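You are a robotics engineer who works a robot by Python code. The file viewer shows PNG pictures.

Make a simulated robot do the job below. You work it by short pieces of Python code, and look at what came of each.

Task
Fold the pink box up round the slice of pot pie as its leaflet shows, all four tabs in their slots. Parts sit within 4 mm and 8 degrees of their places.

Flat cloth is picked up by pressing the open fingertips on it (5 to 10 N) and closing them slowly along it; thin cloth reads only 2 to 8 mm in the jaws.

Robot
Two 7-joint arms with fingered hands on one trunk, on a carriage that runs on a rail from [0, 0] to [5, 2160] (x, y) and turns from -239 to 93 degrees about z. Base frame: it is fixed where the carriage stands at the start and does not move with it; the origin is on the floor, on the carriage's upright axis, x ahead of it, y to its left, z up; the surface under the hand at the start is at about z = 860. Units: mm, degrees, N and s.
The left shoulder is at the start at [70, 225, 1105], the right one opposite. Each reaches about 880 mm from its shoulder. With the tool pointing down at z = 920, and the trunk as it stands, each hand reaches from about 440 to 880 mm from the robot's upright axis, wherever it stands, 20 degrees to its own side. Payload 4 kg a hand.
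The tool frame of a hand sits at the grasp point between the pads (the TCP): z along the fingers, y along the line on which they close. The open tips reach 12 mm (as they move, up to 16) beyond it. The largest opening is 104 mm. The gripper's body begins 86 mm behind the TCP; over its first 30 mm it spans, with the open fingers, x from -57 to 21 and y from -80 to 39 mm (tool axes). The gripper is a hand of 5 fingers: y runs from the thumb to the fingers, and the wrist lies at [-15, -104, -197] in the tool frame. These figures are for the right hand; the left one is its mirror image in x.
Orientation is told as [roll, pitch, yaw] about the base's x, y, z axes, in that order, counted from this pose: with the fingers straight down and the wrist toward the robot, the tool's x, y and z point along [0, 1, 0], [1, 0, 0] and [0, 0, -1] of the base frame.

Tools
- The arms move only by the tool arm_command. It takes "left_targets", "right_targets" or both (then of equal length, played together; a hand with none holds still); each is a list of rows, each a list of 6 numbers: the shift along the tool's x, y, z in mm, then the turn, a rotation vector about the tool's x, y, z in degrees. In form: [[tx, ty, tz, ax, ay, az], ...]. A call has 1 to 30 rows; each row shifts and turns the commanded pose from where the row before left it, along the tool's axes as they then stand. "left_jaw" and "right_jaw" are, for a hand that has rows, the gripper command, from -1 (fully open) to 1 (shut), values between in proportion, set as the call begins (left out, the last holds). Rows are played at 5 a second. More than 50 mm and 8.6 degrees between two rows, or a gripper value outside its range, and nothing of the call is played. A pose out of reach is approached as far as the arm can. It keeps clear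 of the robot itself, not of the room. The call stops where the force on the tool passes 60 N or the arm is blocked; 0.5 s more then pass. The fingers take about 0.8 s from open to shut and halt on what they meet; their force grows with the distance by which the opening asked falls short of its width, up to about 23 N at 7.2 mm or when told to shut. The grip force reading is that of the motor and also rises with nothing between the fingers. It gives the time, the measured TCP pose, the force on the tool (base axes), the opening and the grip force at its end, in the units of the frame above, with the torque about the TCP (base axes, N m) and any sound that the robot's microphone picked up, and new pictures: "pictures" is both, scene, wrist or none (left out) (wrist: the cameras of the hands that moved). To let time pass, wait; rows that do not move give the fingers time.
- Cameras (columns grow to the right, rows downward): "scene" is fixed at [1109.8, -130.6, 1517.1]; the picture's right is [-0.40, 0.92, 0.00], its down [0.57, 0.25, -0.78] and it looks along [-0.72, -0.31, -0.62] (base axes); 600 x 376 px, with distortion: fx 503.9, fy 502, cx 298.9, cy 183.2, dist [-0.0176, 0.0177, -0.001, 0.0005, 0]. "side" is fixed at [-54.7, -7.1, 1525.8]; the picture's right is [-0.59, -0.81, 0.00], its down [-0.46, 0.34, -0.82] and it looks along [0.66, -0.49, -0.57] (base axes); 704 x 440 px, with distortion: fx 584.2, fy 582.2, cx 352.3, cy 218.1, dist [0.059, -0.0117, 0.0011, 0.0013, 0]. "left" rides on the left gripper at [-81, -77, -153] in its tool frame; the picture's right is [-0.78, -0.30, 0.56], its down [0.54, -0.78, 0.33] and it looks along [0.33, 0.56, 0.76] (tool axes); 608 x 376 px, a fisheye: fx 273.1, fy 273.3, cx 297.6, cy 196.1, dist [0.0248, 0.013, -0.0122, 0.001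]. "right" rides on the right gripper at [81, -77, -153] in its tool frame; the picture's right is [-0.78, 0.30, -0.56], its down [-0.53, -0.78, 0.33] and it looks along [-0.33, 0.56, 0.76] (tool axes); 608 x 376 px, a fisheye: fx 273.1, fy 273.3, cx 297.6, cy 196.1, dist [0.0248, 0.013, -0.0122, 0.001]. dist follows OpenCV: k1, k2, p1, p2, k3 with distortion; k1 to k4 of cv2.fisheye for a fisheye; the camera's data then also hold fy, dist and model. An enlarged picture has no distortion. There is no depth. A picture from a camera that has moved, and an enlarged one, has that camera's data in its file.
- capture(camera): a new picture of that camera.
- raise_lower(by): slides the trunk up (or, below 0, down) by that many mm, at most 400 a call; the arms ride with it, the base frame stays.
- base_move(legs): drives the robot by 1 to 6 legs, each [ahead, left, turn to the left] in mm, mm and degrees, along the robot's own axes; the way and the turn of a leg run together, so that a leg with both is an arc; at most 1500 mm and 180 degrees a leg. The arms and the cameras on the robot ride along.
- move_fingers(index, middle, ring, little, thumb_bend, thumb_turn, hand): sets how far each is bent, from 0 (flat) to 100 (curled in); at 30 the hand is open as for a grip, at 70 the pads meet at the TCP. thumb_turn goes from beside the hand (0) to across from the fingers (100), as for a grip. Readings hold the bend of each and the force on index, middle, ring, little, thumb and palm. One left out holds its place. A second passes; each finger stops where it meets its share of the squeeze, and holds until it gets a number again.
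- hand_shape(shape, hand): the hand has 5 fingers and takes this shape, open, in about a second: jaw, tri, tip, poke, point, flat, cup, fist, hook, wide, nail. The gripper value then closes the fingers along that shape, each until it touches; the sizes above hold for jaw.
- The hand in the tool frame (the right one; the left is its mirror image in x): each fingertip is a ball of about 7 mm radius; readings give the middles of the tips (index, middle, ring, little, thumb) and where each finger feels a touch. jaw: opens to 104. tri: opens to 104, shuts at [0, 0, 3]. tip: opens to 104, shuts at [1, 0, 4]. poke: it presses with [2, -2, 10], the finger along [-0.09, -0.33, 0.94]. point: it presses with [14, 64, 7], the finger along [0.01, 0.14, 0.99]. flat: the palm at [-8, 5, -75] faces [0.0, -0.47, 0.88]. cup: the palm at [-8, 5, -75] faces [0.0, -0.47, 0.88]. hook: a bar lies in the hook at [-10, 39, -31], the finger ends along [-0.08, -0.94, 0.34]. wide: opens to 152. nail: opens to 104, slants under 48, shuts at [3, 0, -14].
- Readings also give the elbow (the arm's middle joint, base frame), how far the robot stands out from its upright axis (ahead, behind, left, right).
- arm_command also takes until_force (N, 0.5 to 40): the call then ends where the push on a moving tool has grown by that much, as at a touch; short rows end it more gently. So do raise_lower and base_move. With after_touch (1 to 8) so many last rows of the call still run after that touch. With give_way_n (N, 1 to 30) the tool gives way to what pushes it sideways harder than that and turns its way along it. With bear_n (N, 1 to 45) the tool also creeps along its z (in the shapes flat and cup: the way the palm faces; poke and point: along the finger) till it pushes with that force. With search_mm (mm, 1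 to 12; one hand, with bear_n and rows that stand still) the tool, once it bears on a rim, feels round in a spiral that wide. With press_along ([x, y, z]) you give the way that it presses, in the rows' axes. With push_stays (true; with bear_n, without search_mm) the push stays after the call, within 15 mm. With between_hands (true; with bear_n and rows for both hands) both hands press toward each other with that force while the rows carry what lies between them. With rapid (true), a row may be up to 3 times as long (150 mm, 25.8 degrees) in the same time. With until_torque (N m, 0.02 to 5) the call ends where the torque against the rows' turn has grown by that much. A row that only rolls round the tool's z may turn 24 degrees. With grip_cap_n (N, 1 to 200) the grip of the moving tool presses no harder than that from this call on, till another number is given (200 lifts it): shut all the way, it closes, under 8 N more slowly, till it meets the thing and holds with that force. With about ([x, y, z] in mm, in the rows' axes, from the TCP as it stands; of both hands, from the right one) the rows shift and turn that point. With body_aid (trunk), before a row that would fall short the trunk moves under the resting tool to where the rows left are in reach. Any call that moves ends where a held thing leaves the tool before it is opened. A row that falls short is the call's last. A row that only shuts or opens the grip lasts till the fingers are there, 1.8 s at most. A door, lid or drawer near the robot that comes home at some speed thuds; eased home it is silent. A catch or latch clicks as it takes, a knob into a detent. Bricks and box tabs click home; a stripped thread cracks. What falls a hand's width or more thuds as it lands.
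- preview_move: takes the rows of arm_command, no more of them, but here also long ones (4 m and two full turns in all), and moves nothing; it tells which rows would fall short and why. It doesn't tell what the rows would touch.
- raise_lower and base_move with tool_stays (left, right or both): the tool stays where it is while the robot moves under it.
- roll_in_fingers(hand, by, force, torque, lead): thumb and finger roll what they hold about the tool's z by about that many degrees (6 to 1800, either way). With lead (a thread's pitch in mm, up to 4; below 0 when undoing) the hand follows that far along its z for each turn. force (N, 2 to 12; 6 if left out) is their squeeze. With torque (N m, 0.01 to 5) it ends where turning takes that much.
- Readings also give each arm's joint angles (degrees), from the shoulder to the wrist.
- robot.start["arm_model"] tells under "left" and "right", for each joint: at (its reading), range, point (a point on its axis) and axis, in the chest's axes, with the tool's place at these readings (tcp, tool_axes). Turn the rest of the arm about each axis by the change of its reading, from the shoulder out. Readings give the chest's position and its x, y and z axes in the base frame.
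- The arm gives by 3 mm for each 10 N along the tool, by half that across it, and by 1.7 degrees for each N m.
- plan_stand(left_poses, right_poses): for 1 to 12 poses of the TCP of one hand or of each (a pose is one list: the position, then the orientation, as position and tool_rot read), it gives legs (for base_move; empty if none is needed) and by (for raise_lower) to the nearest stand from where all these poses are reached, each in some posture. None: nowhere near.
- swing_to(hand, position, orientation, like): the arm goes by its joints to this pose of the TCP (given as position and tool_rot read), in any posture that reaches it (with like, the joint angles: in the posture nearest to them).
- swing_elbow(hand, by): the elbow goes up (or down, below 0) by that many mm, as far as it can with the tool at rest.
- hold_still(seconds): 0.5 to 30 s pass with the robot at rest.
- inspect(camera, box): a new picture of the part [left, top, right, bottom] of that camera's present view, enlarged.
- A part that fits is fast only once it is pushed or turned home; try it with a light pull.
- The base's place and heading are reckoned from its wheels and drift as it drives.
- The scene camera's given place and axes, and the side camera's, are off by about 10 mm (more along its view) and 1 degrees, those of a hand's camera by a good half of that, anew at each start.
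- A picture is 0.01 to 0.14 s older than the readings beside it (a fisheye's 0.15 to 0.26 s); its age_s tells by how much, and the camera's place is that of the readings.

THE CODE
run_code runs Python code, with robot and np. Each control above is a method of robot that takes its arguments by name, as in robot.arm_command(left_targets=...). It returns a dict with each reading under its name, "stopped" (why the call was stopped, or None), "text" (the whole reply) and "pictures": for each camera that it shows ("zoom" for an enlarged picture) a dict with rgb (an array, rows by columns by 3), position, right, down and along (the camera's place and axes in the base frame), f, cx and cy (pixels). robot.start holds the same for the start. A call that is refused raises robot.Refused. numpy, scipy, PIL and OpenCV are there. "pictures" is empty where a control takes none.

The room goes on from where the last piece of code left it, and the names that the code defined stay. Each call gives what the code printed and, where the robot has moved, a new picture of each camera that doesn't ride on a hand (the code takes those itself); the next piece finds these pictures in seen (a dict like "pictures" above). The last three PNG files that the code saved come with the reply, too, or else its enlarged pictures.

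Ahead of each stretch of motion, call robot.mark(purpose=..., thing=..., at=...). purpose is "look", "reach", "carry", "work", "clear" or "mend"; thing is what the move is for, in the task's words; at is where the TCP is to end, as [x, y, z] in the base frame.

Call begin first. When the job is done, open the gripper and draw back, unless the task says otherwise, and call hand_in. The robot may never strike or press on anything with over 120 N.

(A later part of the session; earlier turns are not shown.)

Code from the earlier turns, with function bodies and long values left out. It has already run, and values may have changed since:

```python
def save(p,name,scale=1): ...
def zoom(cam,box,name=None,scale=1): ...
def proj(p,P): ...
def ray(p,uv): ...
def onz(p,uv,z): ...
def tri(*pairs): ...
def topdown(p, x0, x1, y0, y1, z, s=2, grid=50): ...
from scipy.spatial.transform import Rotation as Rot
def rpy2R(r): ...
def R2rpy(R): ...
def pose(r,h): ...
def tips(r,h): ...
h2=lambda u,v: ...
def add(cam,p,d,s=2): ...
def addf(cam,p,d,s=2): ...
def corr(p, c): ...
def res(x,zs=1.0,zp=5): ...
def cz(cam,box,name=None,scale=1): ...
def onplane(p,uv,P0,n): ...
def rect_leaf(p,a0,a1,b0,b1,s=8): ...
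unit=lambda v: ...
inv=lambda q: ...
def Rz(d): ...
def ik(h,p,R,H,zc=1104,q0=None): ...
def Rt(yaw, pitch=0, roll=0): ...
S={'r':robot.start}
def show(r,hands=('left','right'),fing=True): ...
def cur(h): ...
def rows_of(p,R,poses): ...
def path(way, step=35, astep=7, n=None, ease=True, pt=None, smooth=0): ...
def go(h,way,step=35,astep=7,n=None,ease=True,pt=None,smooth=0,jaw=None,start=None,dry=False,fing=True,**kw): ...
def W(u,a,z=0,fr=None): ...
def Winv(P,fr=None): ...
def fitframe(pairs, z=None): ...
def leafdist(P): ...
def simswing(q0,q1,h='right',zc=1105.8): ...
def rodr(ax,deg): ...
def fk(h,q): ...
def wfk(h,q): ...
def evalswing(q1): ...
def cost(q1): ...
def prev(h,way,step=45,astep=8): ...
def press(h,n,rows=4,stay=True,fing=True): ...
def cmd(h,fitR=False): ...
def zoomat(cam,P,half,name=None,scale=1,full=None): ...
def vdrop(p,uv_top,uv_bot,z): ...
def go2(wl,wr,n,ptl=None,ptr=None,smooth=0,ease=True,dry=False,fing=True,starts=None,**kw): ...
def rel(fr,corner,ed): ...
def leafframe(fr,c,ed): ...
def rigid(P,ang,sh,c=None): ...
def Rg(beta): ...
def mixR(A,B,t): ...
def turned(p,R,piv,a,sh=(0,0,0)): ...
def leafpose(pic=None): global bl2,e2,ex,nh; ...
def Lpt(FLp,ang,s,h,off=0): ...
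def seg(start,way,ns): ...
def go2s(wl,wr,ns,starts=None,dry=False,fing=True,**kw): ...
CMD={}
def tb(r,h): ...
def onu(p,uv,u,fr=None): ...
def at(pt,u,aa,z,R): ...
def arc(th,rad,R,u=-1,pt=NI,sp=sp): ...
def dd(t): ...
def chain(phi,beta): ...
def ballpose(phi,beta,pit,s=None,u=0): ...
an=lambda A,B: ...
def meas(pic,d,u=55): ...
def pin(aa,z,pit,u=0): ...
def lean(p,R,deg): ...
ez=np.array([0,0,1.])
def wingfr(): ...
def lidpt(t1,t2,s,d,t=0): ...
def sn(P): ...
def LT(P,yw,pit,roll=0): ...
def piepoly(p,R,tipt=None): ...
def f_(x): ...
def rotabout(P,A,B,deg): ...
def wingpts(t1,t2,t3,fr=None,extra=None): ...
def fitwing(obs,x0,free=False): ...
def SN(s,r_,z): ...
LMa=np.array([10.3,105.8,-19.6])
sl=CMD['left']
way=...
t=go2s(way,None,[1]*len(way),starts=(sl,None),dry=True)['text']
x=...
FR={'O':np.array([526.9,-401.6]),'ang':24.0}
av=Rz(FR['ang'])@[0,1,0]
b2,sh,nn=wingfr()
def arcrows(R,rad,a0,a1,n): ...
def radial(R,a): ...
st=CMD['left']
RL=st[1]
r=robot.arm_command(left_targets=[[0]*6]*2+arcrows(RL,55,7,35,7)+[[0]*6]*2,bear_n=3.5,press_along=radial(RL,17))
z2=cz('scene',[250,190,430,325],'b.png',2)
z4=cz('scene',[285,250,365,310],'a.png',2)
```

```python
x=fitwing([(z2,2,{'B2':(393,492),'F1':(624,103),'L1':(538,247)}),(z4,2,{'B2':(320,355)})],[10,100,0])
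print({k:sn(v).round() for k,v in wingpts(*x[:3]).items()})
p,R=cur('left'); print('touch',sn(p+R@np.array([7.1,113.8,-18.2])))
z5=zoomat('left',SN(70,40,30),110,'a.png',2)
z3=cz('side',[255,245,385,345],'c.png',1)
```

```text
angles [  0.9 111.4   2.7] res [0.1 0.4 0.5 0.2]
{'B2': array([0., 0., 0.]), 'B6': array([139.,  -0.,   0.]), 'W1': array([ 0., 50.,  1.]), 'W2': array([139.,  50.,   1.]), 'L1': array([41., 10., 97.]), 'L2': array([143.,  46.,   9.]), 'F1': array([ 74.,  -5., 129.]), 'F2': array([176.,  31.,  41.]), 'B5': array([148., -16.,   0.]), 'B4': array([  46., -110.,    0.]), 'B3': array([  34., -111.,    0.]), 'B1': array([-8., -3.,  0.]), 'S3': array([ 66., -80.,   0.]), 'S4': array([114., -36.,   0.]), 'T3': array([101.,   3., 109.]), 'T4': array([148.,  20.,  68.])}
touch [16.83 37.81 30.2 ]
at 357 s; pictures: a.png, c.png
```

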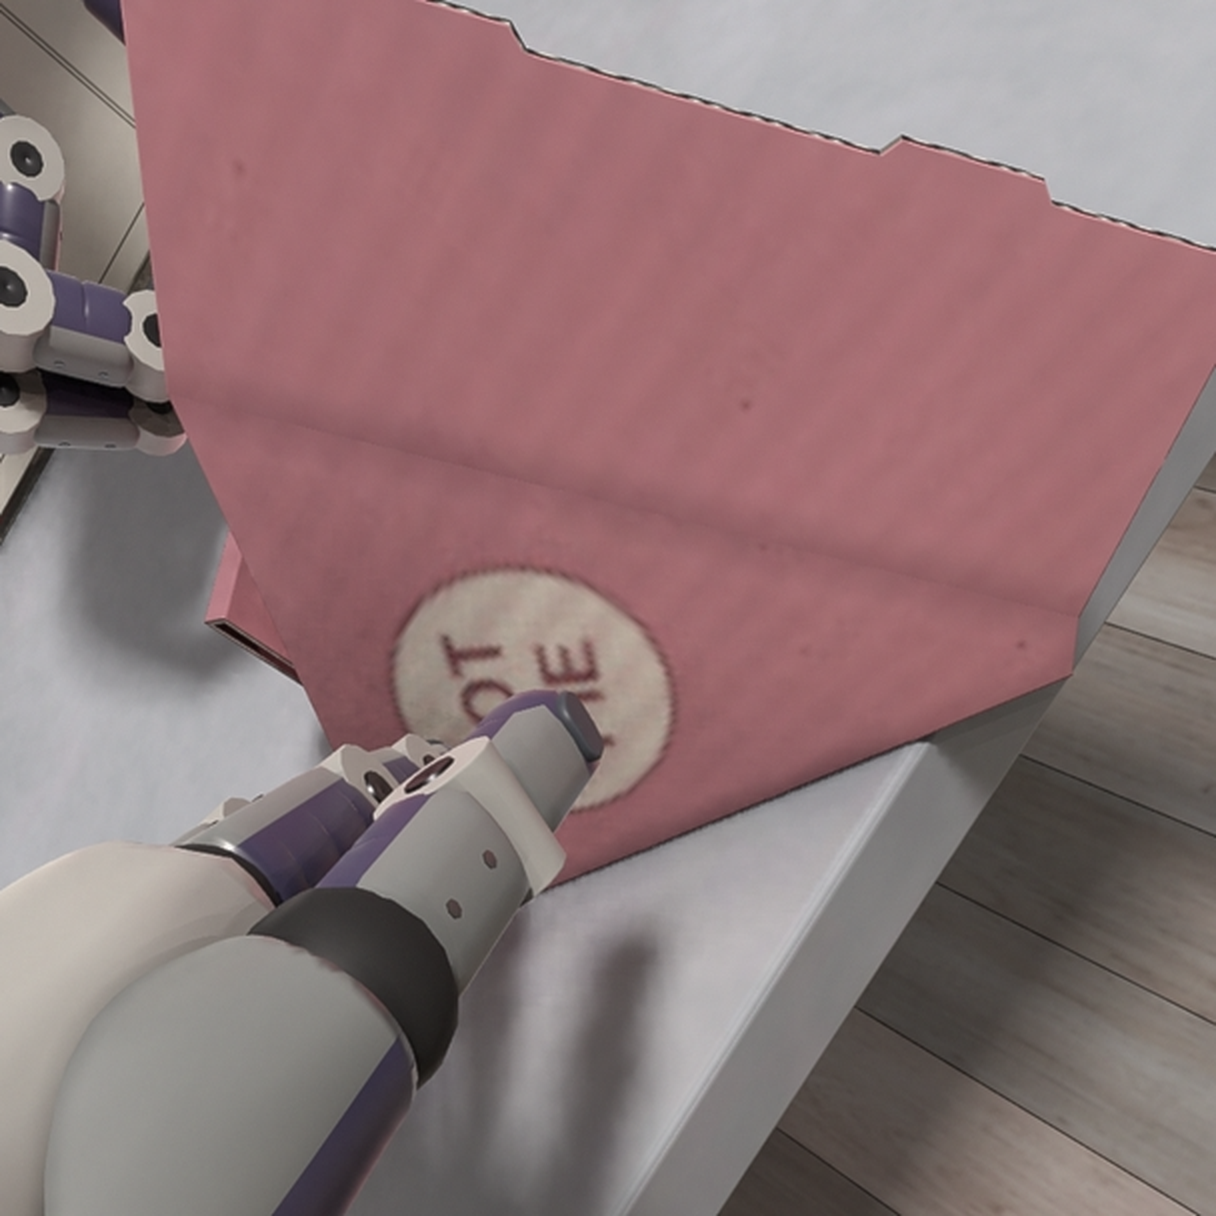

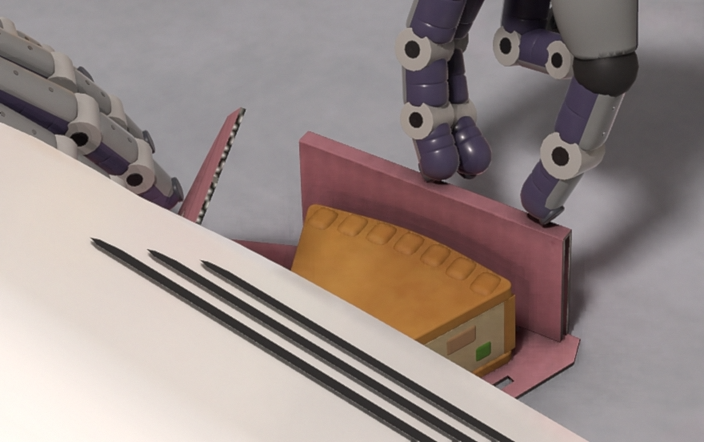

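```python
fdir=unit(np.array([0,0.88,0.47]))
def LF(P,yw,pit,rho=0):
    R_=Rt(yw,pit)@Rot.from_rotvec(rho*fdir,degrees=True).as_matrix(); return (np.array(P,float)-R_@LMa,R_)
LMa=np.array([10.5,106.3,-19.7])
sl=(cur('left')[0],RL)
way=[LF(SN(17,58,36),-116,10,2),LF(SN(18,74,35),-116,13,6),LF(SN(19,86,28),-116,16,11),LF(SN(19,82,16),-116,19,16),LF(SN(18,72,8),-116,20,18)]
print([sn(way[-1][0]+way[-1][1]@np.array(t)).round(1) for t in S['r']['left_fingertips']])
robot.mark(purpose='mend',thing='side wall of the pink box (nail to its outer crease)',at=way[-1][0].round().tolist())
t=go2s(way,None,[1]*len(way),starts=(sl,None),dry=True)['text']
assert t.startswith('every')
r=go2s(way,None,[1]*len(way),starts=(sl,None)); print([sn(t).round(1) for t in tips(S['r'],'left')])
z2=cz('scene',[250,190,430,325],'b.png',2)
z4=cz('scene',[285,260,365,320],'a.png',2)
```

```text
[array([42.3, 77.2, 10.9]), array([18. , 71.8,  8. ]), array([-1.9, 80.7, 19.4]), array([-17.9,  96.7,  43.1]), array([ 80.8, 102.5,  39.8])]
every row is in reach
left fingertips at the last pose, as now bent (base frame): [[599.0, -287.0, 873.0], [612.0, -308.0, 870.0], [632.0, -316.0, 882.0], [655.0, -315.0, 905.0], [589.0, -242.0, 902.0]]
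t 358.4 stopped: None | base [-2.7, 1.5, -25.0] chest [-1.5, -0.5, 1110.4]
  left [668.7, -219.1, 886.7] [12.6, 21.2, -124.9] F [-0.5, -0.2, 0.2] T [-0.01, 0.01, 0.01] w 0.0 gf 0.1 flat
    bend [0.0, 0.0, 1.0, 0.0, 32.0, 0.0] ff [0.0, 0.0, 0.0, 0.0, 0.0, 0.0] q [89.0, 13.5, -88.3, 49.3, 98.9, -74.3, -72.0] elbow [485.2, 90.0, 1104.0]
    tips(tool) [[-12.1, 96.7, -24.2], [10.6, 105.7, -19.8], [33.0, 97.3, -23.6], [54.9, 76.7, -36.6], [-41.5, 57.0, -47.1]]
    tips(base) [[598.8, -289.5, 871.3], [612.8, -309.8, 868.6], [632.7, -317.9, 879.7], [655.3, -318.0, 903.4], [589.0, -244.6, 900.5]]
  * right_still pressing with 13
  * right_touch [[9.1, 20.3, 11.7], None, None, None, None]
  * left joints allow a turn about the tool's z of [20.0, -200.0]
[array([40.3, 75.2,  9.2]), array([16. , 70.6,  6.5]), array([-3.9, 78.8, 17.6]), array([-20. ,  94.7,  41.3]), array([ 78.8, 100.3,  38.4])]
at 358 s; pictures: scene, side, b.png, a.png
```

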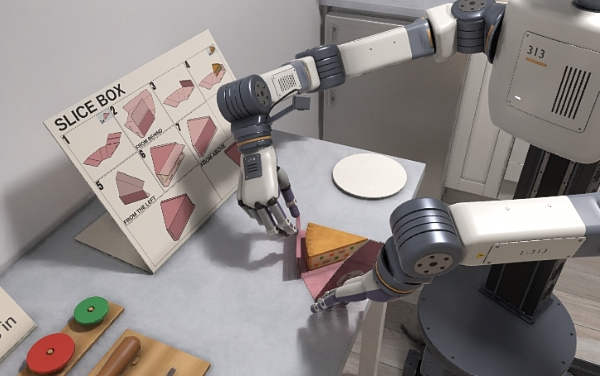

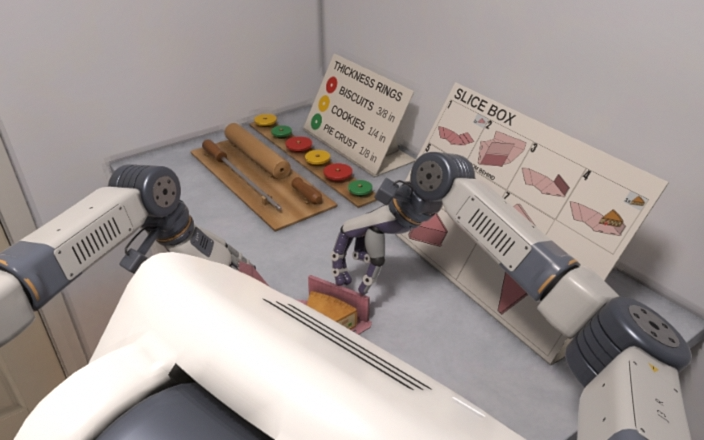

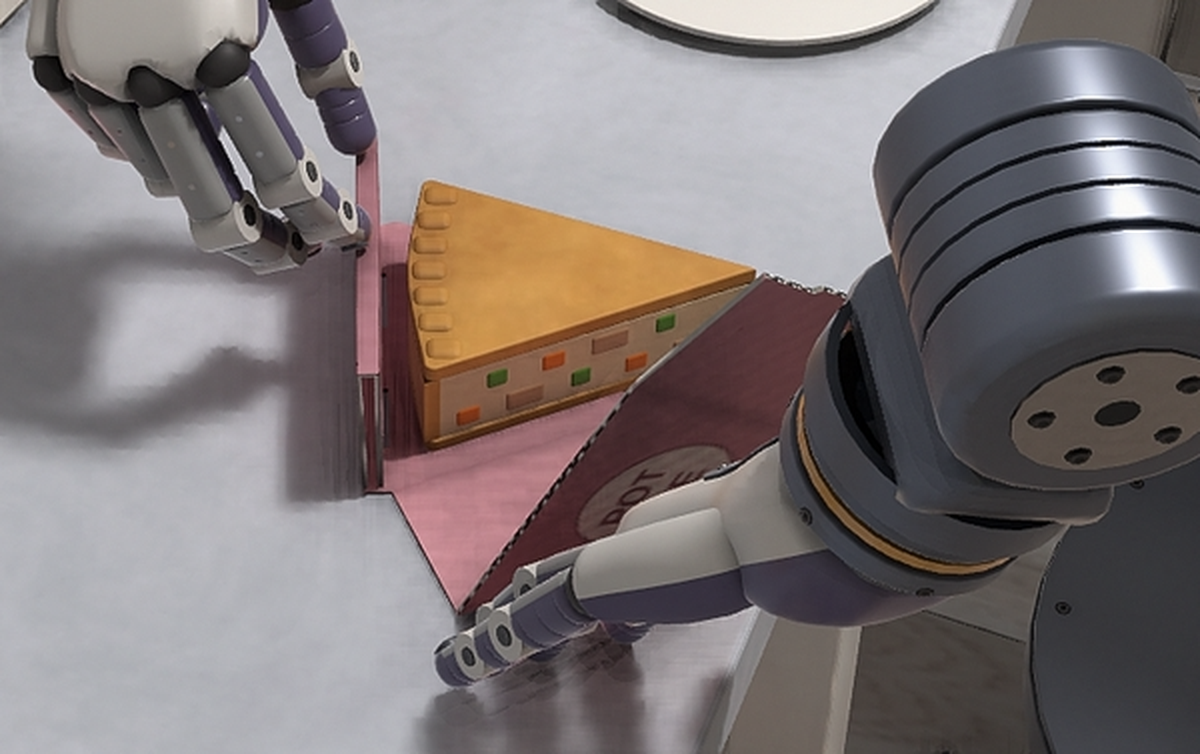

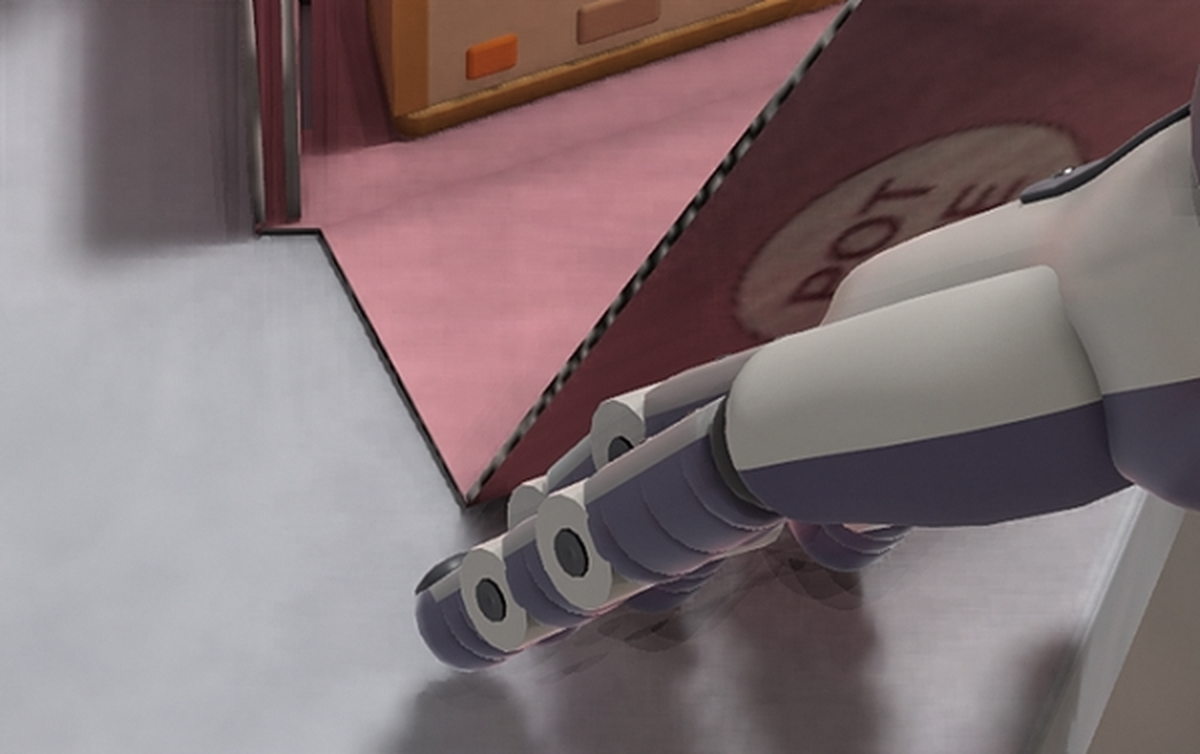

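```python
x=fitwing([(z2,2,{'W1':(460,613),'B2':(393,492),'F1':(764,274),'L1':(630,390)}),(z4,2,{'W1':(467,502),'B2':(320,232)})],[0,80,0])
print({k:sn(v).round() for k,v in wingpts(*x[:3]).items()})
```

```text
angles [-0.1 77.3  3. ] res [0.9 0.1 0.2 1.2 0.4 0.3]
{'B2': array([0., 0., 0.]), 'B6': array([139.,  -0.,   0.]), 'W1': array([ 0., 50., -0.]), 'W2': array([139.,  50.,  -0.]), 'L1': array([ 41.,  73., 101.]), 'L2': array([143.,  52.,   9.]), 'F1': array([ 74.,  78., 136.]), 'F2': array([176.,  57.,  44.]), 'B5': array([148., -16.,   0.]), 'B4': array([  46., -110.,    0.]), 'B3': array([  34., -111.,    0.]), 'B1': array([-8., -3.,  0.]), 'S3': array([ 66., -80.,   0.]), 'S4': array([114., -36.,   0.]), 'T3': array([101.,  73., 115.]), 'T4': array([149.,  64.,  72.])}
at 358 s; pictures: none, as the robot has not moved
```

```python
st=CMD['left']; RL=st[1]
robot.mark(purpose='work',thing='side wall of the pink box (fold it up)',at=(st[0]-20*nn+22*ez).round().tolist())
r=go2s([(st[0]-7.5*nn-1.0*ez,RL)],None,[2],starts=(st,None),fing=False)
r=robot.arm_command(left_targets=[[0]*6]*6,bear_n=4,press_along=radial(RL,0)); show(r,('left',)); print([sn(t).round(1) for t in tips(S['r'],'left')])
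def touches(h='left',f=sn):
    p,R=cur(h); print('touch',[None if t is None else f(p+R@np.array(t)).round(1).tolist() for t in S['r'].get(h+'_touch',[])])
touches()
z2=cz('scene',[250,190,430,325],'b.png',2)
```

```text
t 359.3 stopped: None | base [-2.7, 1.5, -25.0] chest [-1.3, -0.3, 1110.3]
  left [664.2, -222.5, 885.9] [12.7, 21.0, -124.8] F [-0.2, 0.6, 0.4] T [0.04, 0.03, 0.01] w 0.0 gf 0.0 flat
  * right_still pressing with 13
  * right_touch [[9.3, 21.4, 10.8], None, None, None, None]
  * left joints allow a turn about the tool's z of [20.0, -200.0]
t 361.1 stopped: None | base [-2.7, 1.5, -25.0] chest [-1.2, 0.0, 1110.3]
  left [659.4, -230.4, 886.6] [12.7, 20.9, -124.8] F [0.1, 1.8, -0.1] T [-0.02, 0.01, 0.03] w 0.0 gf 0.1 flat
    bend [0.0, 1.0, 1.0, 0.0, 32.0, 0.0] ff [0.0, 1.5, 0.0, 0.0, 0.0, 0.1] q [88.9, 12.5, -88.1, 50.3, 98.3, -74.0, -70.0] elbow [488.3, 81.5, 1102.2]
    tips(tool) [[-12.1, 96.7, -24.2], [11.3, 105.5, -17.8], [33.0, 97.3, -23.6], [54.9, 76.7, -36.6], [-41.5, 57.0, -47.1]]
    tips(base) [[589.5, -300.9, 871.7], [604.9, -321.2, 867.5], [623.5, -329.3, 880.2], [646.2, -329.2, 903.9], [579.8, -255.9, 900.7]]
  * left_mean force [0.37, 0.63, 0.11]
  * left_touch [None, [10.9, 111.2, -20.8], None, None, None]
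  * right_mean force [2.16, -1.63, 12.4]
  * right_still pressing with 13
  * right_touch [[9.1, 21.0, 12.4], None, None, None, None]
  * left joints allow a turn about the tool's z of [20.0, -190.0]
[array([38.8, 60.5,  9.6]), array([13.6, 57. ,  5.4]), array([-5.4, 64.3, 18.1]), array([-21.4,  80.3,  41.8]), array([77.4, 85.7, 38.6])]
touch [None, [13.5, 50.6, 6.0], None, None, None]
at 361 s; pictures: scene, side, b.png
```

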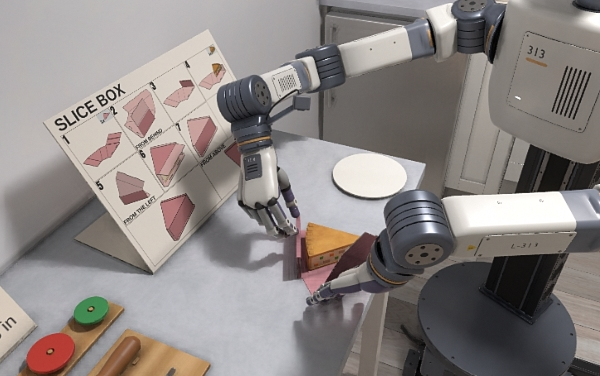

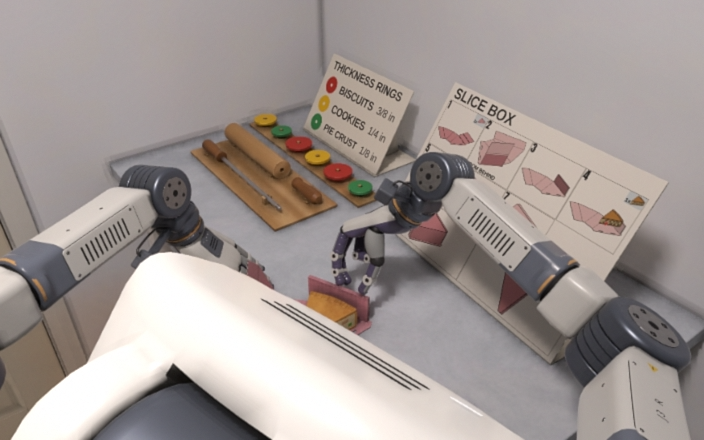

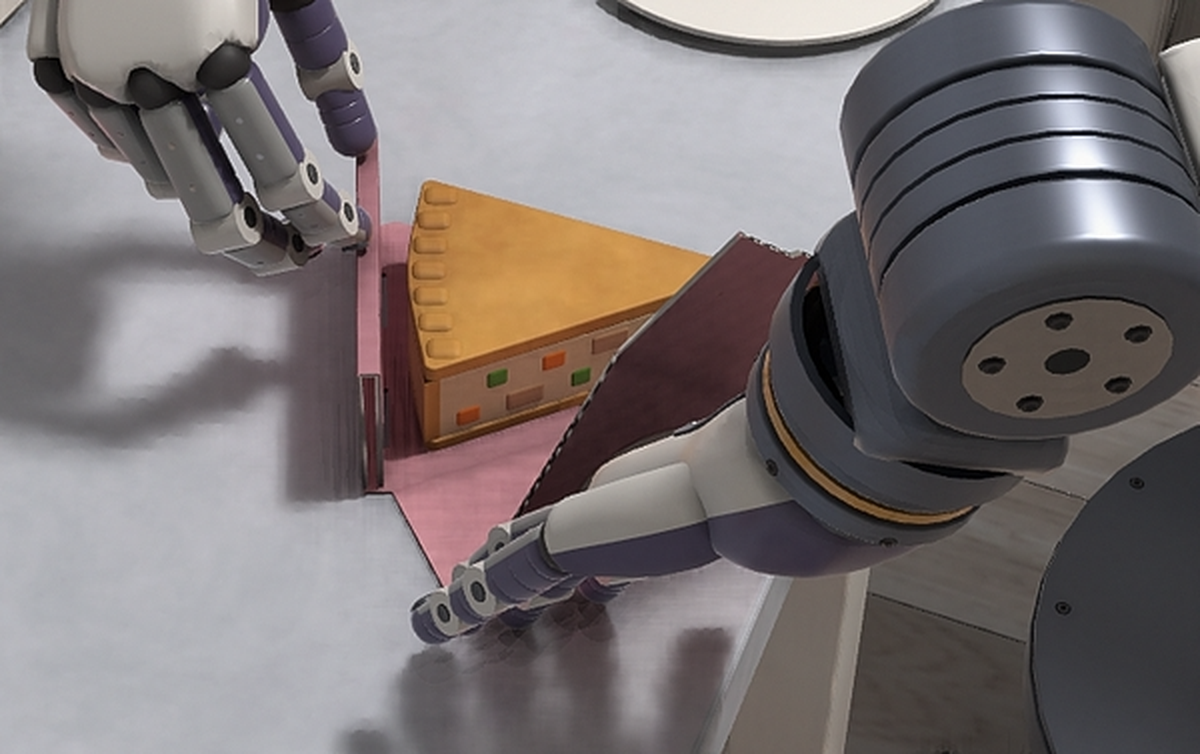

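```python
r=robot.arm_command(left_targets=[[0]*6]*4+arcrows(RL,57.5,5,9,2)+arcrows(RL,57.5,9,24,4),bear_n=4,press_along=radial(RL,8)); show(r,('left',)); print([sn(t).round(1) for t in tips(S['r'],'left')]); touches()
z2=cz('scene',[250,190,430,325],'b.png',2)
z5=zoomat('left',SN(70,40,30),110,'a.png',1)
```

```text
t 363.6 stopped: None | base [-2.7, 1.5, -25.0] chest [-0.9, 1.6, 1108.8]
  left [655.2, -232.1, 904.7] [12.7, 21.2, -124.7] F [2.5, 2.3, 1.2] T [0.0, 0.01, 0.12] w 0.0 gf 0.0 flat
    bend [0.0, 0.0, 1.0, 0.0, 32.0, 0.0] ff [0.0, 3.7, 0.1, 0.1, 0.1, 0.0] q [90.4, 12.2, -87.5, 50.6, 98.2, -75.5, -68.8] elbow [485.8, 81.6, 1111.7]
    tips(tool) [[-12.1, 96.7, -24.2], [10.6, 106.3, -20.1], [33.0, 97.3, -23.6], [54.9, 76.7, -36.6], [-41.5, 57.0, -47.1]]
    tips(base) [[585.5, -302.7, 889.3], [599.1, -323.5, 886.7], [619.5, -331.1, 897.7], [642.1, -331.0, 921.5], [575.6, -257.8, 918.4]]
  * left_touch [None, [6.9, 115.3, -19.9], None, None, None]
  * right_still pressing with 13
  * right_touch [[9.0, 21.2, 12.0], None, None, None, None]
  * left joints allow a turn about the tool's z of [20.0, -200.0]
[array([40.4, 56.5, 27.2]), array([16.1, 51.3, 24.6]), array([-3.7, 60.2, 35.6]), array([-19.7,  76.1,  59.4]), array([79. , 81.4, 56.3])]
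touch [None, [18.2, 42.8, 20.4], None, None, None]
at 364 s; pictures: scene, side, b.png, a.png
```

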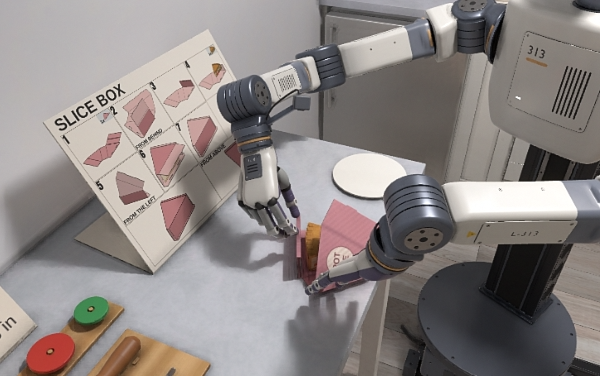

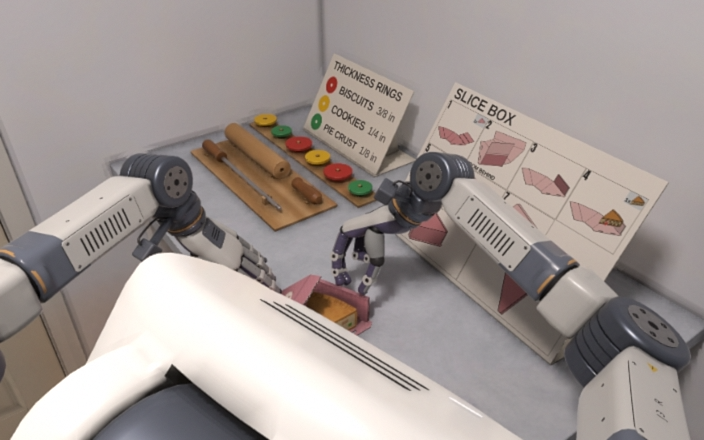

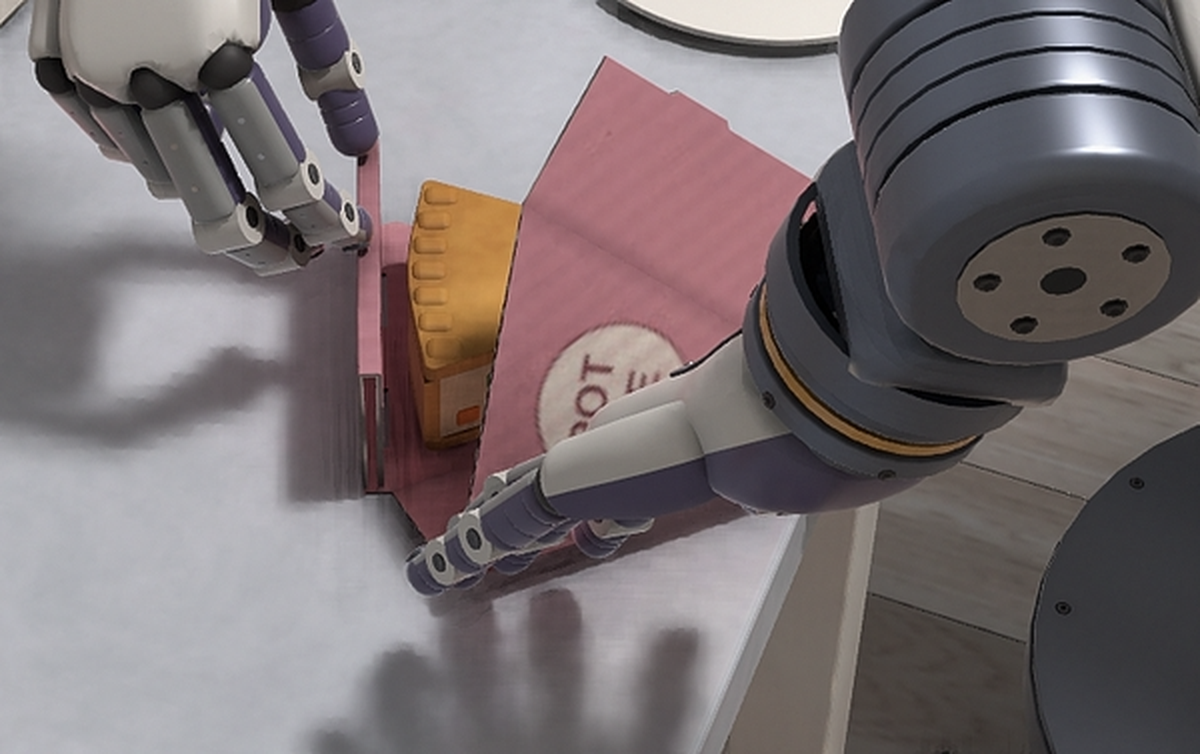

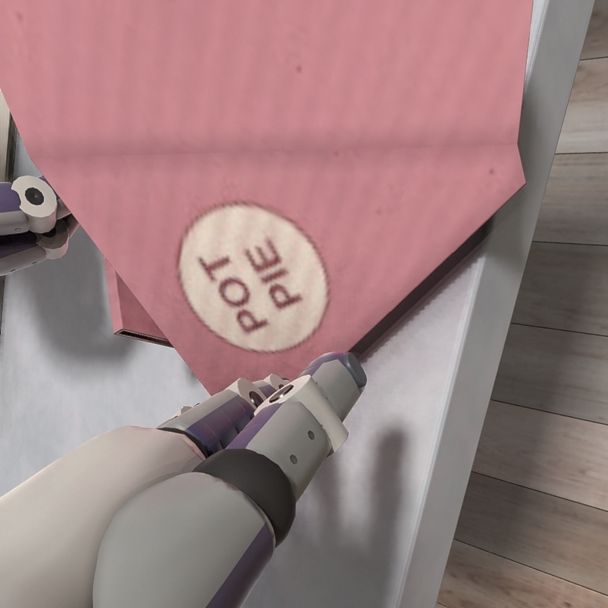

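```python
x=fitwing([(z2,2,{'B2':(393,492),'F1':(604,56),'L1':(522,204)}),(z5,1,{'W2':(524,184),'L2':(520,143),'L1':(36,161)})],[15,100,0])
x=fitwing([(z2,2,{'B2':(393,492),'F1':(604,56),'L1':(522,204)})],[15,100,0])
print({k:sn(v).round() for k,v in wingpts(*x[:3]).items()})
```

```text
angles [ 15.5 108.4 -14.6] res [0.1 0.8 4.5 3.3 2.8 3.6]
angles [ 14.9 103.    3.2] res [0.1 0.  0. ]
{'B2': array([0., 0., 0.]), 'B6': array([139.,  -0.,   0.]), 'W1': array([ 0., 48., 13.]), 'W2': array([139.,  48.,  13.]), 'L1': array([ 41.,  -0., 105.]), 'L2': array([143.,  44.,  21.]), 'F1': array([ 74., -19., 134.]), 'F2': array([176.,  25.,  51.]), 'B5': array([148., -16.,   0.]), 'B4': array([  46., -110.,    0.]), 'B3': array([  34., -111.,    0.]), 'B1': array([-8., -3.,  0.]), 'S3': array([ 66., -80.,   0.]), 'S4': array([114., -36.,   0.]), 'T3': array([101.,  -9., 116.]), 'T4': array([148.,  11.,  77.])}
at 364 s; pictures: none, as the robot has not moved
```

```python
pc=cur('left')[0]; sl=(pc-1.5*nn,RL)
way=[LF(SN(17,59,24),-116,18,16),LF(SN(17,64,17),-116,12,12),LF(SN(18,63,9),-116,5,8),LF(SN(18,61,6.3),-116,0,5)]
robot.mark(purpose='reach',thing='side wall of the pink box (fingertip under it)',at=way[-1][0].round().tolist())
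r=go2s(way,None,[1,1,2,1],starts=(sl,None)); print([sn(t).round(1) for t in tips(S['r'],'left')]); touches()
z2=cz('scene',[250,190,430,325],'b.png',2)
z5=zoomat('left',SN(70,40,30),110,'a.png',1)
```

```text
t 365.8 stopped: None | base [-2.7, 1.5, -25.0] chest [0.8, 1.1, 1108.6]
  left [647.3, -218.0, 850.1] [4.5, 0.3, -118.5] F [-0.4, -1.0, 0.4] T [-0.04, 0.0, 0.02] w 0.0 gf 0.0 flat
    bend [0.0, 0.0, 1.0, 0.0, 32.0, 0.0] ff [0.0, 0.2, 0.0, 0.0, 0.0, 0.0] q [79.3, 17.9, -77.3, 47.1, 109.2, -72.3, -72.4] elbow [489.7, 116.0, 1052.4]
    tips(tool) [[-12.1, 96.7, -24.2], [11.1, 103.7, -17.3], [33.0, 97.3, -23.6], [54.9, 76.7, -36.6], [-41.5, 57.0, -47.1]]
    tips(base) [[588.8, -296.4, 872.8], [606.3, -313.8, 867.7], [628.1, -318.4, 875.7], [656.2, -310.3, 890.5], [580.4, -246.8, 893.5]]
  * left_touch [None, [9.9, 104.2, -10.5], None, None, None]
  * right_still pressing with 13
  * right_touch [[10.4, 20.5, 12.4], None, None, None, None]
  * left joints allow a turn about the tool's z of [20.0, -190.0]
[array([42.4, 63.3, 10.7]), array([17.8, 63.2,  5.6]), array([-1. , 75.2, 13.6]), array([-15.2, 100.7,  28.4]), array([83.3, 92.6, 31.4])]
touch [None, [18.3, 62.5, -1.3], None, None, None]
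at 366 s; pictures: scene, side, b.png, a.png
```

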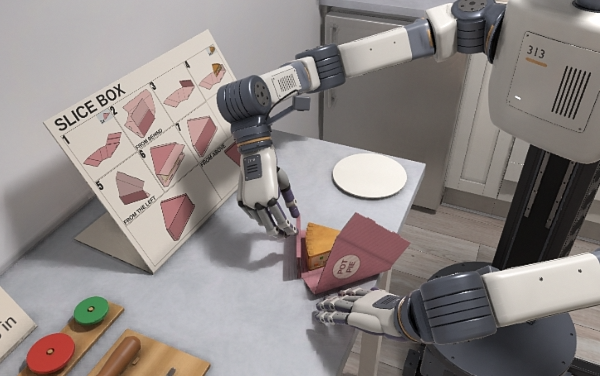

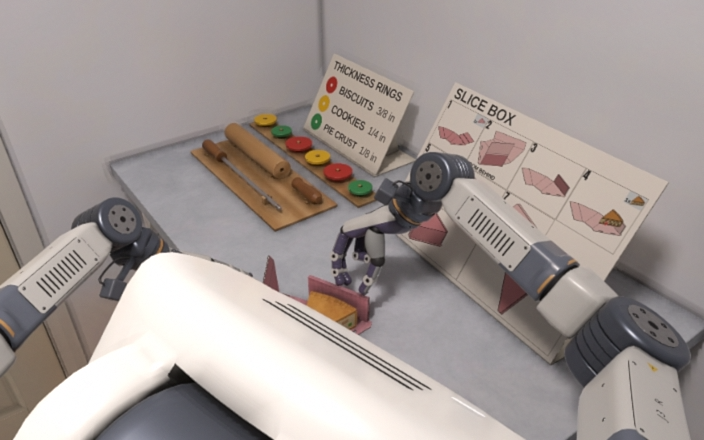

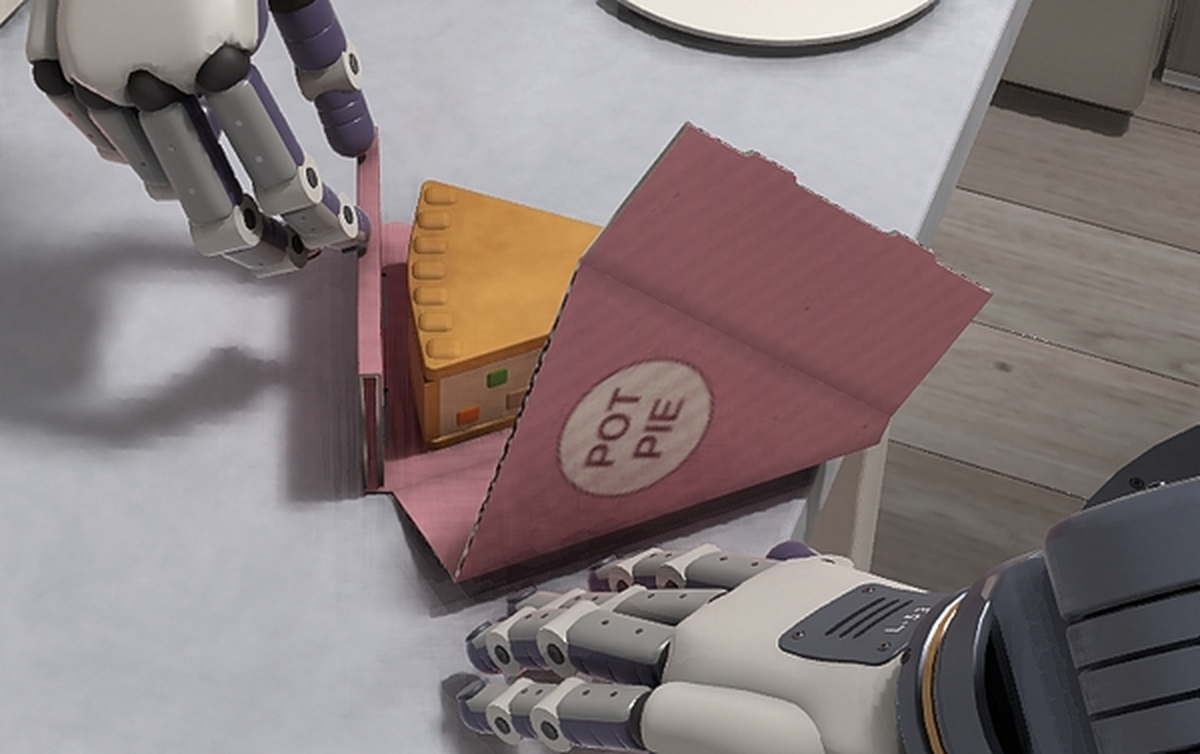

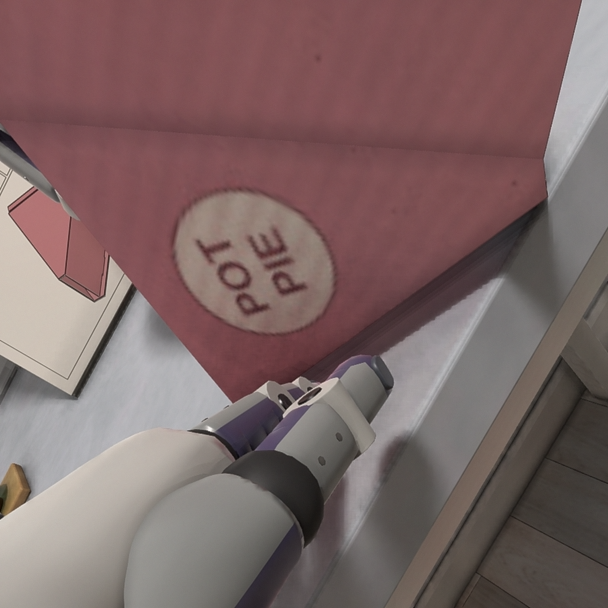

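```python
x=fitwing([(z2,2,{'B2':(393,492),'W1':(456,582),'F1':(687,122),'L1':(580,263),'F2':(992,293),'L2':(890,414),'W2':(881,442)})],[15,80,0],free=True)
print({k:sn(v).round() for k,v in wingpts(*x[:3]).items()})
meas(z2,{'ob':(368,489),'ot':(361,376),'it':(380,376),'ib':(382,486)})
r=S['r']; show(r,('right',)); print(tb(r,'right'))
```

```text
angles [14.4 81.7  1.2  0.1 -0.3  0.3] res [0.1 0.2 0.6 0.6 0.5 0.7 0.6]
{'B2': array([0., 0., 0.]), 'B6': array([139.,  -0.,   0.]), 'W1': array([ 0., 48., 12.]), 'W2': array([139.,  48.,  12.]), 'L1': array([ 41.,  37., 116.]), 'L2': array([143.,  47.,  21.]), 'F1': array([ 74.,  33., 151.]), 'F2': array([176.,  42.,  57.]), 'B5': array([148., -16.,   0.]), 'B4': array([  46., -110.,    0.]), 'B3': array([  34., -111.,    0.]), 'B1': array([-8., -3.,  0.]), 'S3': array([ 66., -80.,   0.]), 'S4': array([114., -36.,   0.]), 'T3': array([101.,  35., 129.]), 'T4': array([149.,  39.,  86.])}
{'ob': [0.8, 862.8], 'ot': [-0.6, 912.3], 'it': [5.0, 912.2], 'ib': [5.0, 864.1]}
[np.float64(88.4), np.float64(181.0), np.float64(269.9)]
t 365.8 stopped: None | base [-2.7, 1.5, -25.0] chest [0.8, 1.1, 1108.6]
  right [509.2, -420.5, 921.6] [24.5, 6.5, 12.2] F [1.6, -1.9, 12.6] T [0.21, -0.25, -0.05] w 25.3 gf 0.0 tri
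    bend [60.0, 60.0, 95.0, 96.0, 60.0, 100.0] ff [12.9, 0.0, 0.0, 0.1, 0.0, 0.1] q [71.3, 36.5, -56.1, 69.8, 93.3, -77.2, -1.1] elbow [136.0, -516.7, 1030.1]
    tips(tool) [[8.7, 19.3, 4.2], [-9.1, 19.7, 3.9], [-24.2, -6.4, -55.1], [-36.3, -8.0, -62.9], [0.1, -21.4, 2.4]]
    tips(base) [[525.9, -407.0, 919.2], [528.9, -423.1, 912.1], [516.9, -464.7, 962.2], [518.6, -479.0, 964.4], [488.0, -424.0, 921.9]]
  * left_touch [None, [9.9, 104.2, -10.5], None, None, None]
  * right_still pressing with 13
  * right_touch [[10.4, 20.5, 12.4], None, None, None, None]
  * left joints allow a turn about the tool's z of [20.0, -190.0]
[[ -3.1  -4.5 919.2]
 [ -6.9 -20.4 912.1]
 [-34.8 -53.6 962.2]
 [-39.1 -67.3 964.4]
 [-44.7  -4.6 921.9]]
at 366 s; pictures: none, as the robot has not moved
```

```python
c=cmd('right'); pm,Rm=cur('right')
robot.mark(purpose='mend',thing='back wall of the pink box (re-seat the holding finger)',at=(pm+7*av).round().tolist())
tgt=pm+6.8*av+[0,0,4.5]
r=go2s(None,[(np.r_[c[0][:2],pm[2]+2.5],c[1]),(np.r_[c[0][:2],pm[2]+5.5]+1.5*av,c[1]),(tgt,c[1])],[1,1,1],starts=(None,c)); print(tb(r,'right'))
z2=cz('scene',[262,195,342,290],'b.png',2)
```

```text
cmd right [ 508.1 -419.4  911.3] [24.   7.4 12.4] fit [24.6  6.5 12.5] minus measured [ -1.1   1.1 -10.3]
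t 366.8 stopped: None | base [-2.7, 1.5, -25.0] chest [-0.3, -0.2, 1110.3]
  right [507.2, -415.3, 927.1] [24.2, 7.4, 12.1] F [0.4, -0.1, 0.2] T [-0.01, 0.0, 0.0] w 25.4 gf 0.1 tri
    bend [60.0, 60.0, 95.0, 96.0, 60.0, 100.0] ff [0.1, 0.1, 0.1, 0.1, 0.0, 0.0] q [71.9, 36.6, -56.1, 71.4, 92.8, -78.3, 0.9] elbow [138.7, -519.9, 1033.1]
    tips(tool) [[8.7, 19.3, 4.2], [-9.1, 19.7, 3.9], [-24.2, -6.4, -55.1], [-36.3, -8.0, -62.9], [0.1, -21.4, 2.4]]
    tips(base) [[523.9, -401.9, 924.4], [526.8, -418.0, 917.3], [515.4, -459.2, 967.9], [517.1, -473.4, 970.3], [486.0, -418.8, 927.7]]
  * right joints allow a turn about the tool's z of [130.0, -60.0]
[[ -2.9   1.  924.4]
 [ -6.8 -14.9 917.3]
 [-33.9 -48.  967.9]
 [-38.1 -61.6 970.3]
 [-44.4   1.  927.7]]
at 367 s; pictures: scene, side, b.png
```

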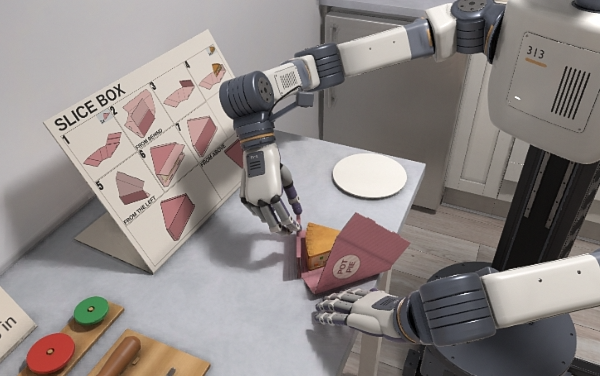

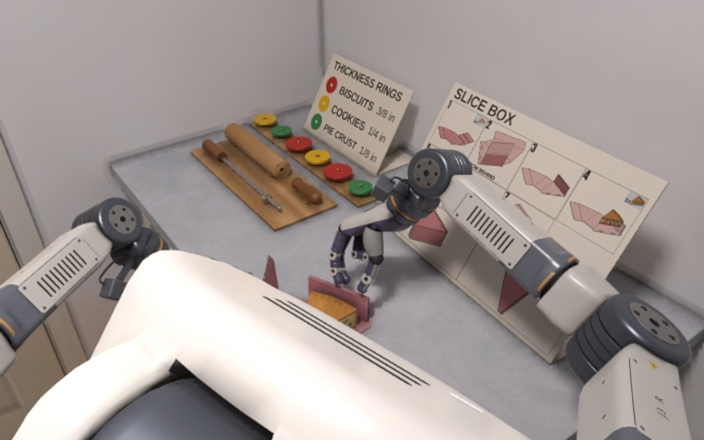

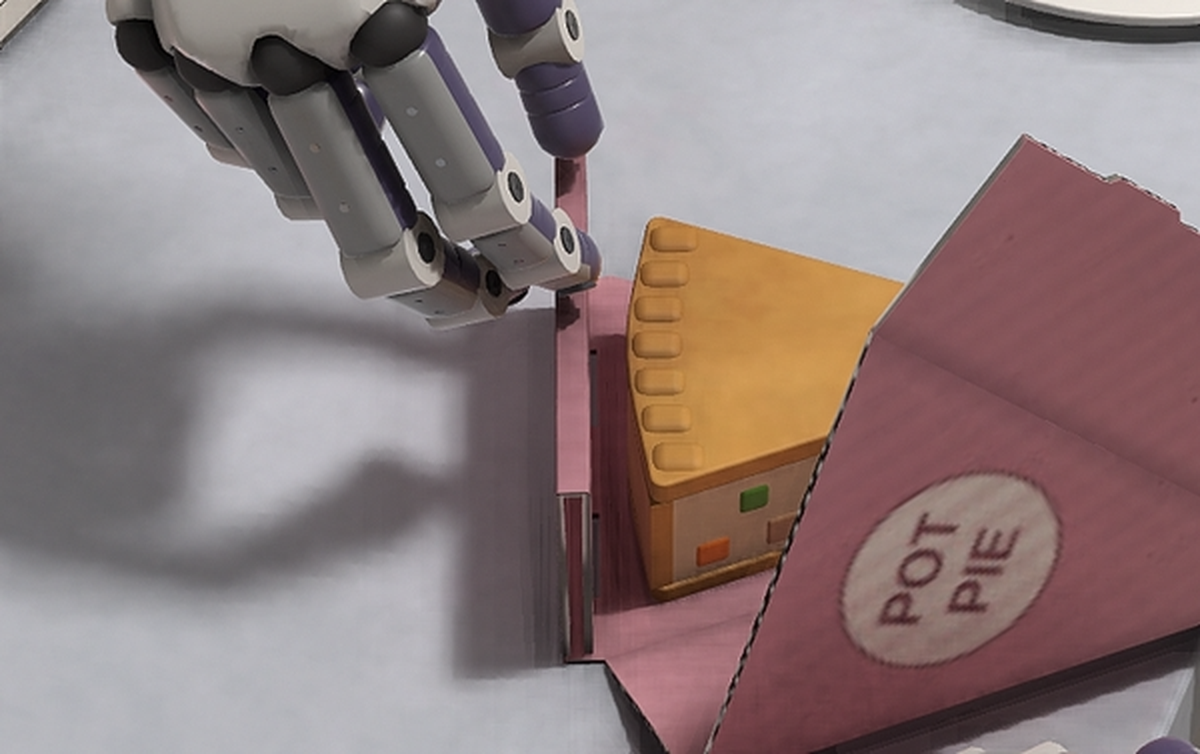

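```python
st=CMD['right']
robot.mark(purpose='work',thing='back wall of the pink box (hold the base down)',at=(st[0]+[0,0,-5]).round().tolist())
r=go2s(None,[(st[0]+1.5*av+[0,0,-4],st[1])],[1],starts=(None,st),fing=False)
r=robot.arm_command(right_targets=[[0]*6]*5,bear_n=11,press_along=(st[1].T@[0,0,-1]).tolist(),push_stays=True); show(r,('right',),False); print(tb(r,'right')[[0,4]]); touches('right',Winv)
def wallpt(t1,s,al,t): 
    c_,s_=np.cos(np.radians(t1)),np.sin(np.radians(t1)); return SN(s,al*c_+t*s_,al*s_-t*c_)
way=[LF(SN(18,59,6.5),-116,-5,8),LF(SN(18,55,6.5),-116,-10,10),LF(SN(18,50,6.5),-116,-11,10),LF(wallpt(21,18,45,8.7),-116,-12,10),LF(wallpt(29,18,44,8.7),-116,-12,9),LF(wallpt(37,18,44,8.7),-116,-12,8),LF(wallpt(45,18,44,8.7),-116,-12,7),LF(wallpt(52,18,44,8.7),-116,-12,6)]
for w in way: print([sn(w[0]+w[1]@np.array(t)).round(1).tolist() for t in [(-12.1,96.7,-24.2),LMa,(33,97.3,-23.6),(-41.5,57,-47.1)]])
```

```text
t 367.3 stopped: None | base [-2.7, 1.5, -25.0] chest [-0.4, -0.2, 1110.3]
  right [505.3, -412.7, 924.9] [24.2, 7.4, 12.1] F [0.5, -1.3, 0.6] T [0.04, -0.01, -0.02] w 24.6 gf 0.1 tri
  * right_touch [[4.9, 20.8, 11.9], None, None, None, None]
  * right joints allow a turn about the tool's z of [130.0, -60.0]
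t 368.5 stopped: None | base [-2.7, 1.5, -25.0] chest [-1.1, 1.7, 1109.2]
  right [506.1, -412.2, 922.4] [24.4, 6.9, 12.5] F [1.6, 0.0, 10.8] T [0.15, -0.23, 0.03] w 25.7 gf 0.1 tri
  * left_mean force [0.13, 0.15, 0.11]
  * right_mean force [0.97, -0.07, 7.48]
  * right_still pressing with 11
  * right_touch [[4.8, 21.1, 11.1], None, None, None, None]
  * right joints allow a turn about the tool's z of [130.0, -60.0]
[[ -3.    4.3 921. ]
 [-44.2   4.1 922.8]]
touch [[-2.0, 3.6, 911.8], None, None, None, None]
[[42.7, 62.5, 7.3], [18.0, 59.0, 6.5], [-0.6, 73.8, 12.5], [84.3, 94.0, 22.8]]
[[42.7, 58.8, 5.5], [18.0, 55.0, 6.5], [-0.5, 70.0, 12.5], [84.6, 91.7, 16.3]]
[[42.7, 53.7, 5.3], [18.0, 50.0, 6.5], [-0.4, 65.1, 12.4], [84.7, 86.9, 15.3]]
[[42.6, 48.8, 6.6], [18.0, 45.1, 8.0], [-0.4, 60.3, 13.7], [84.7, 82.1, 15.9]]
[[42.7, 46.3, 12.7], [18.0, 42.7, 13.7], [-0.4, 58.0, 19.1], [84.8, 79.4, 22.4]]
[[42.7, 43.8, 18.9], [18.0, 40.4, 19.5], [-0.4, 55.8, 24.5], [84.8, 76.8, 29.1]]
[[42.7, 40.6, 24.7], [18.0, 37.3, 25.0], [-0.4, 52.8, 29.5], [84.8, 73.5, 35.4]]
[[42.8, 37.2, 29.5], [18.0, 33.9, 29.3], [-0.4, 49.6, 33.5], [84.8, 69.9, 40.6]]
at 369 s; pictures: scene, side
```

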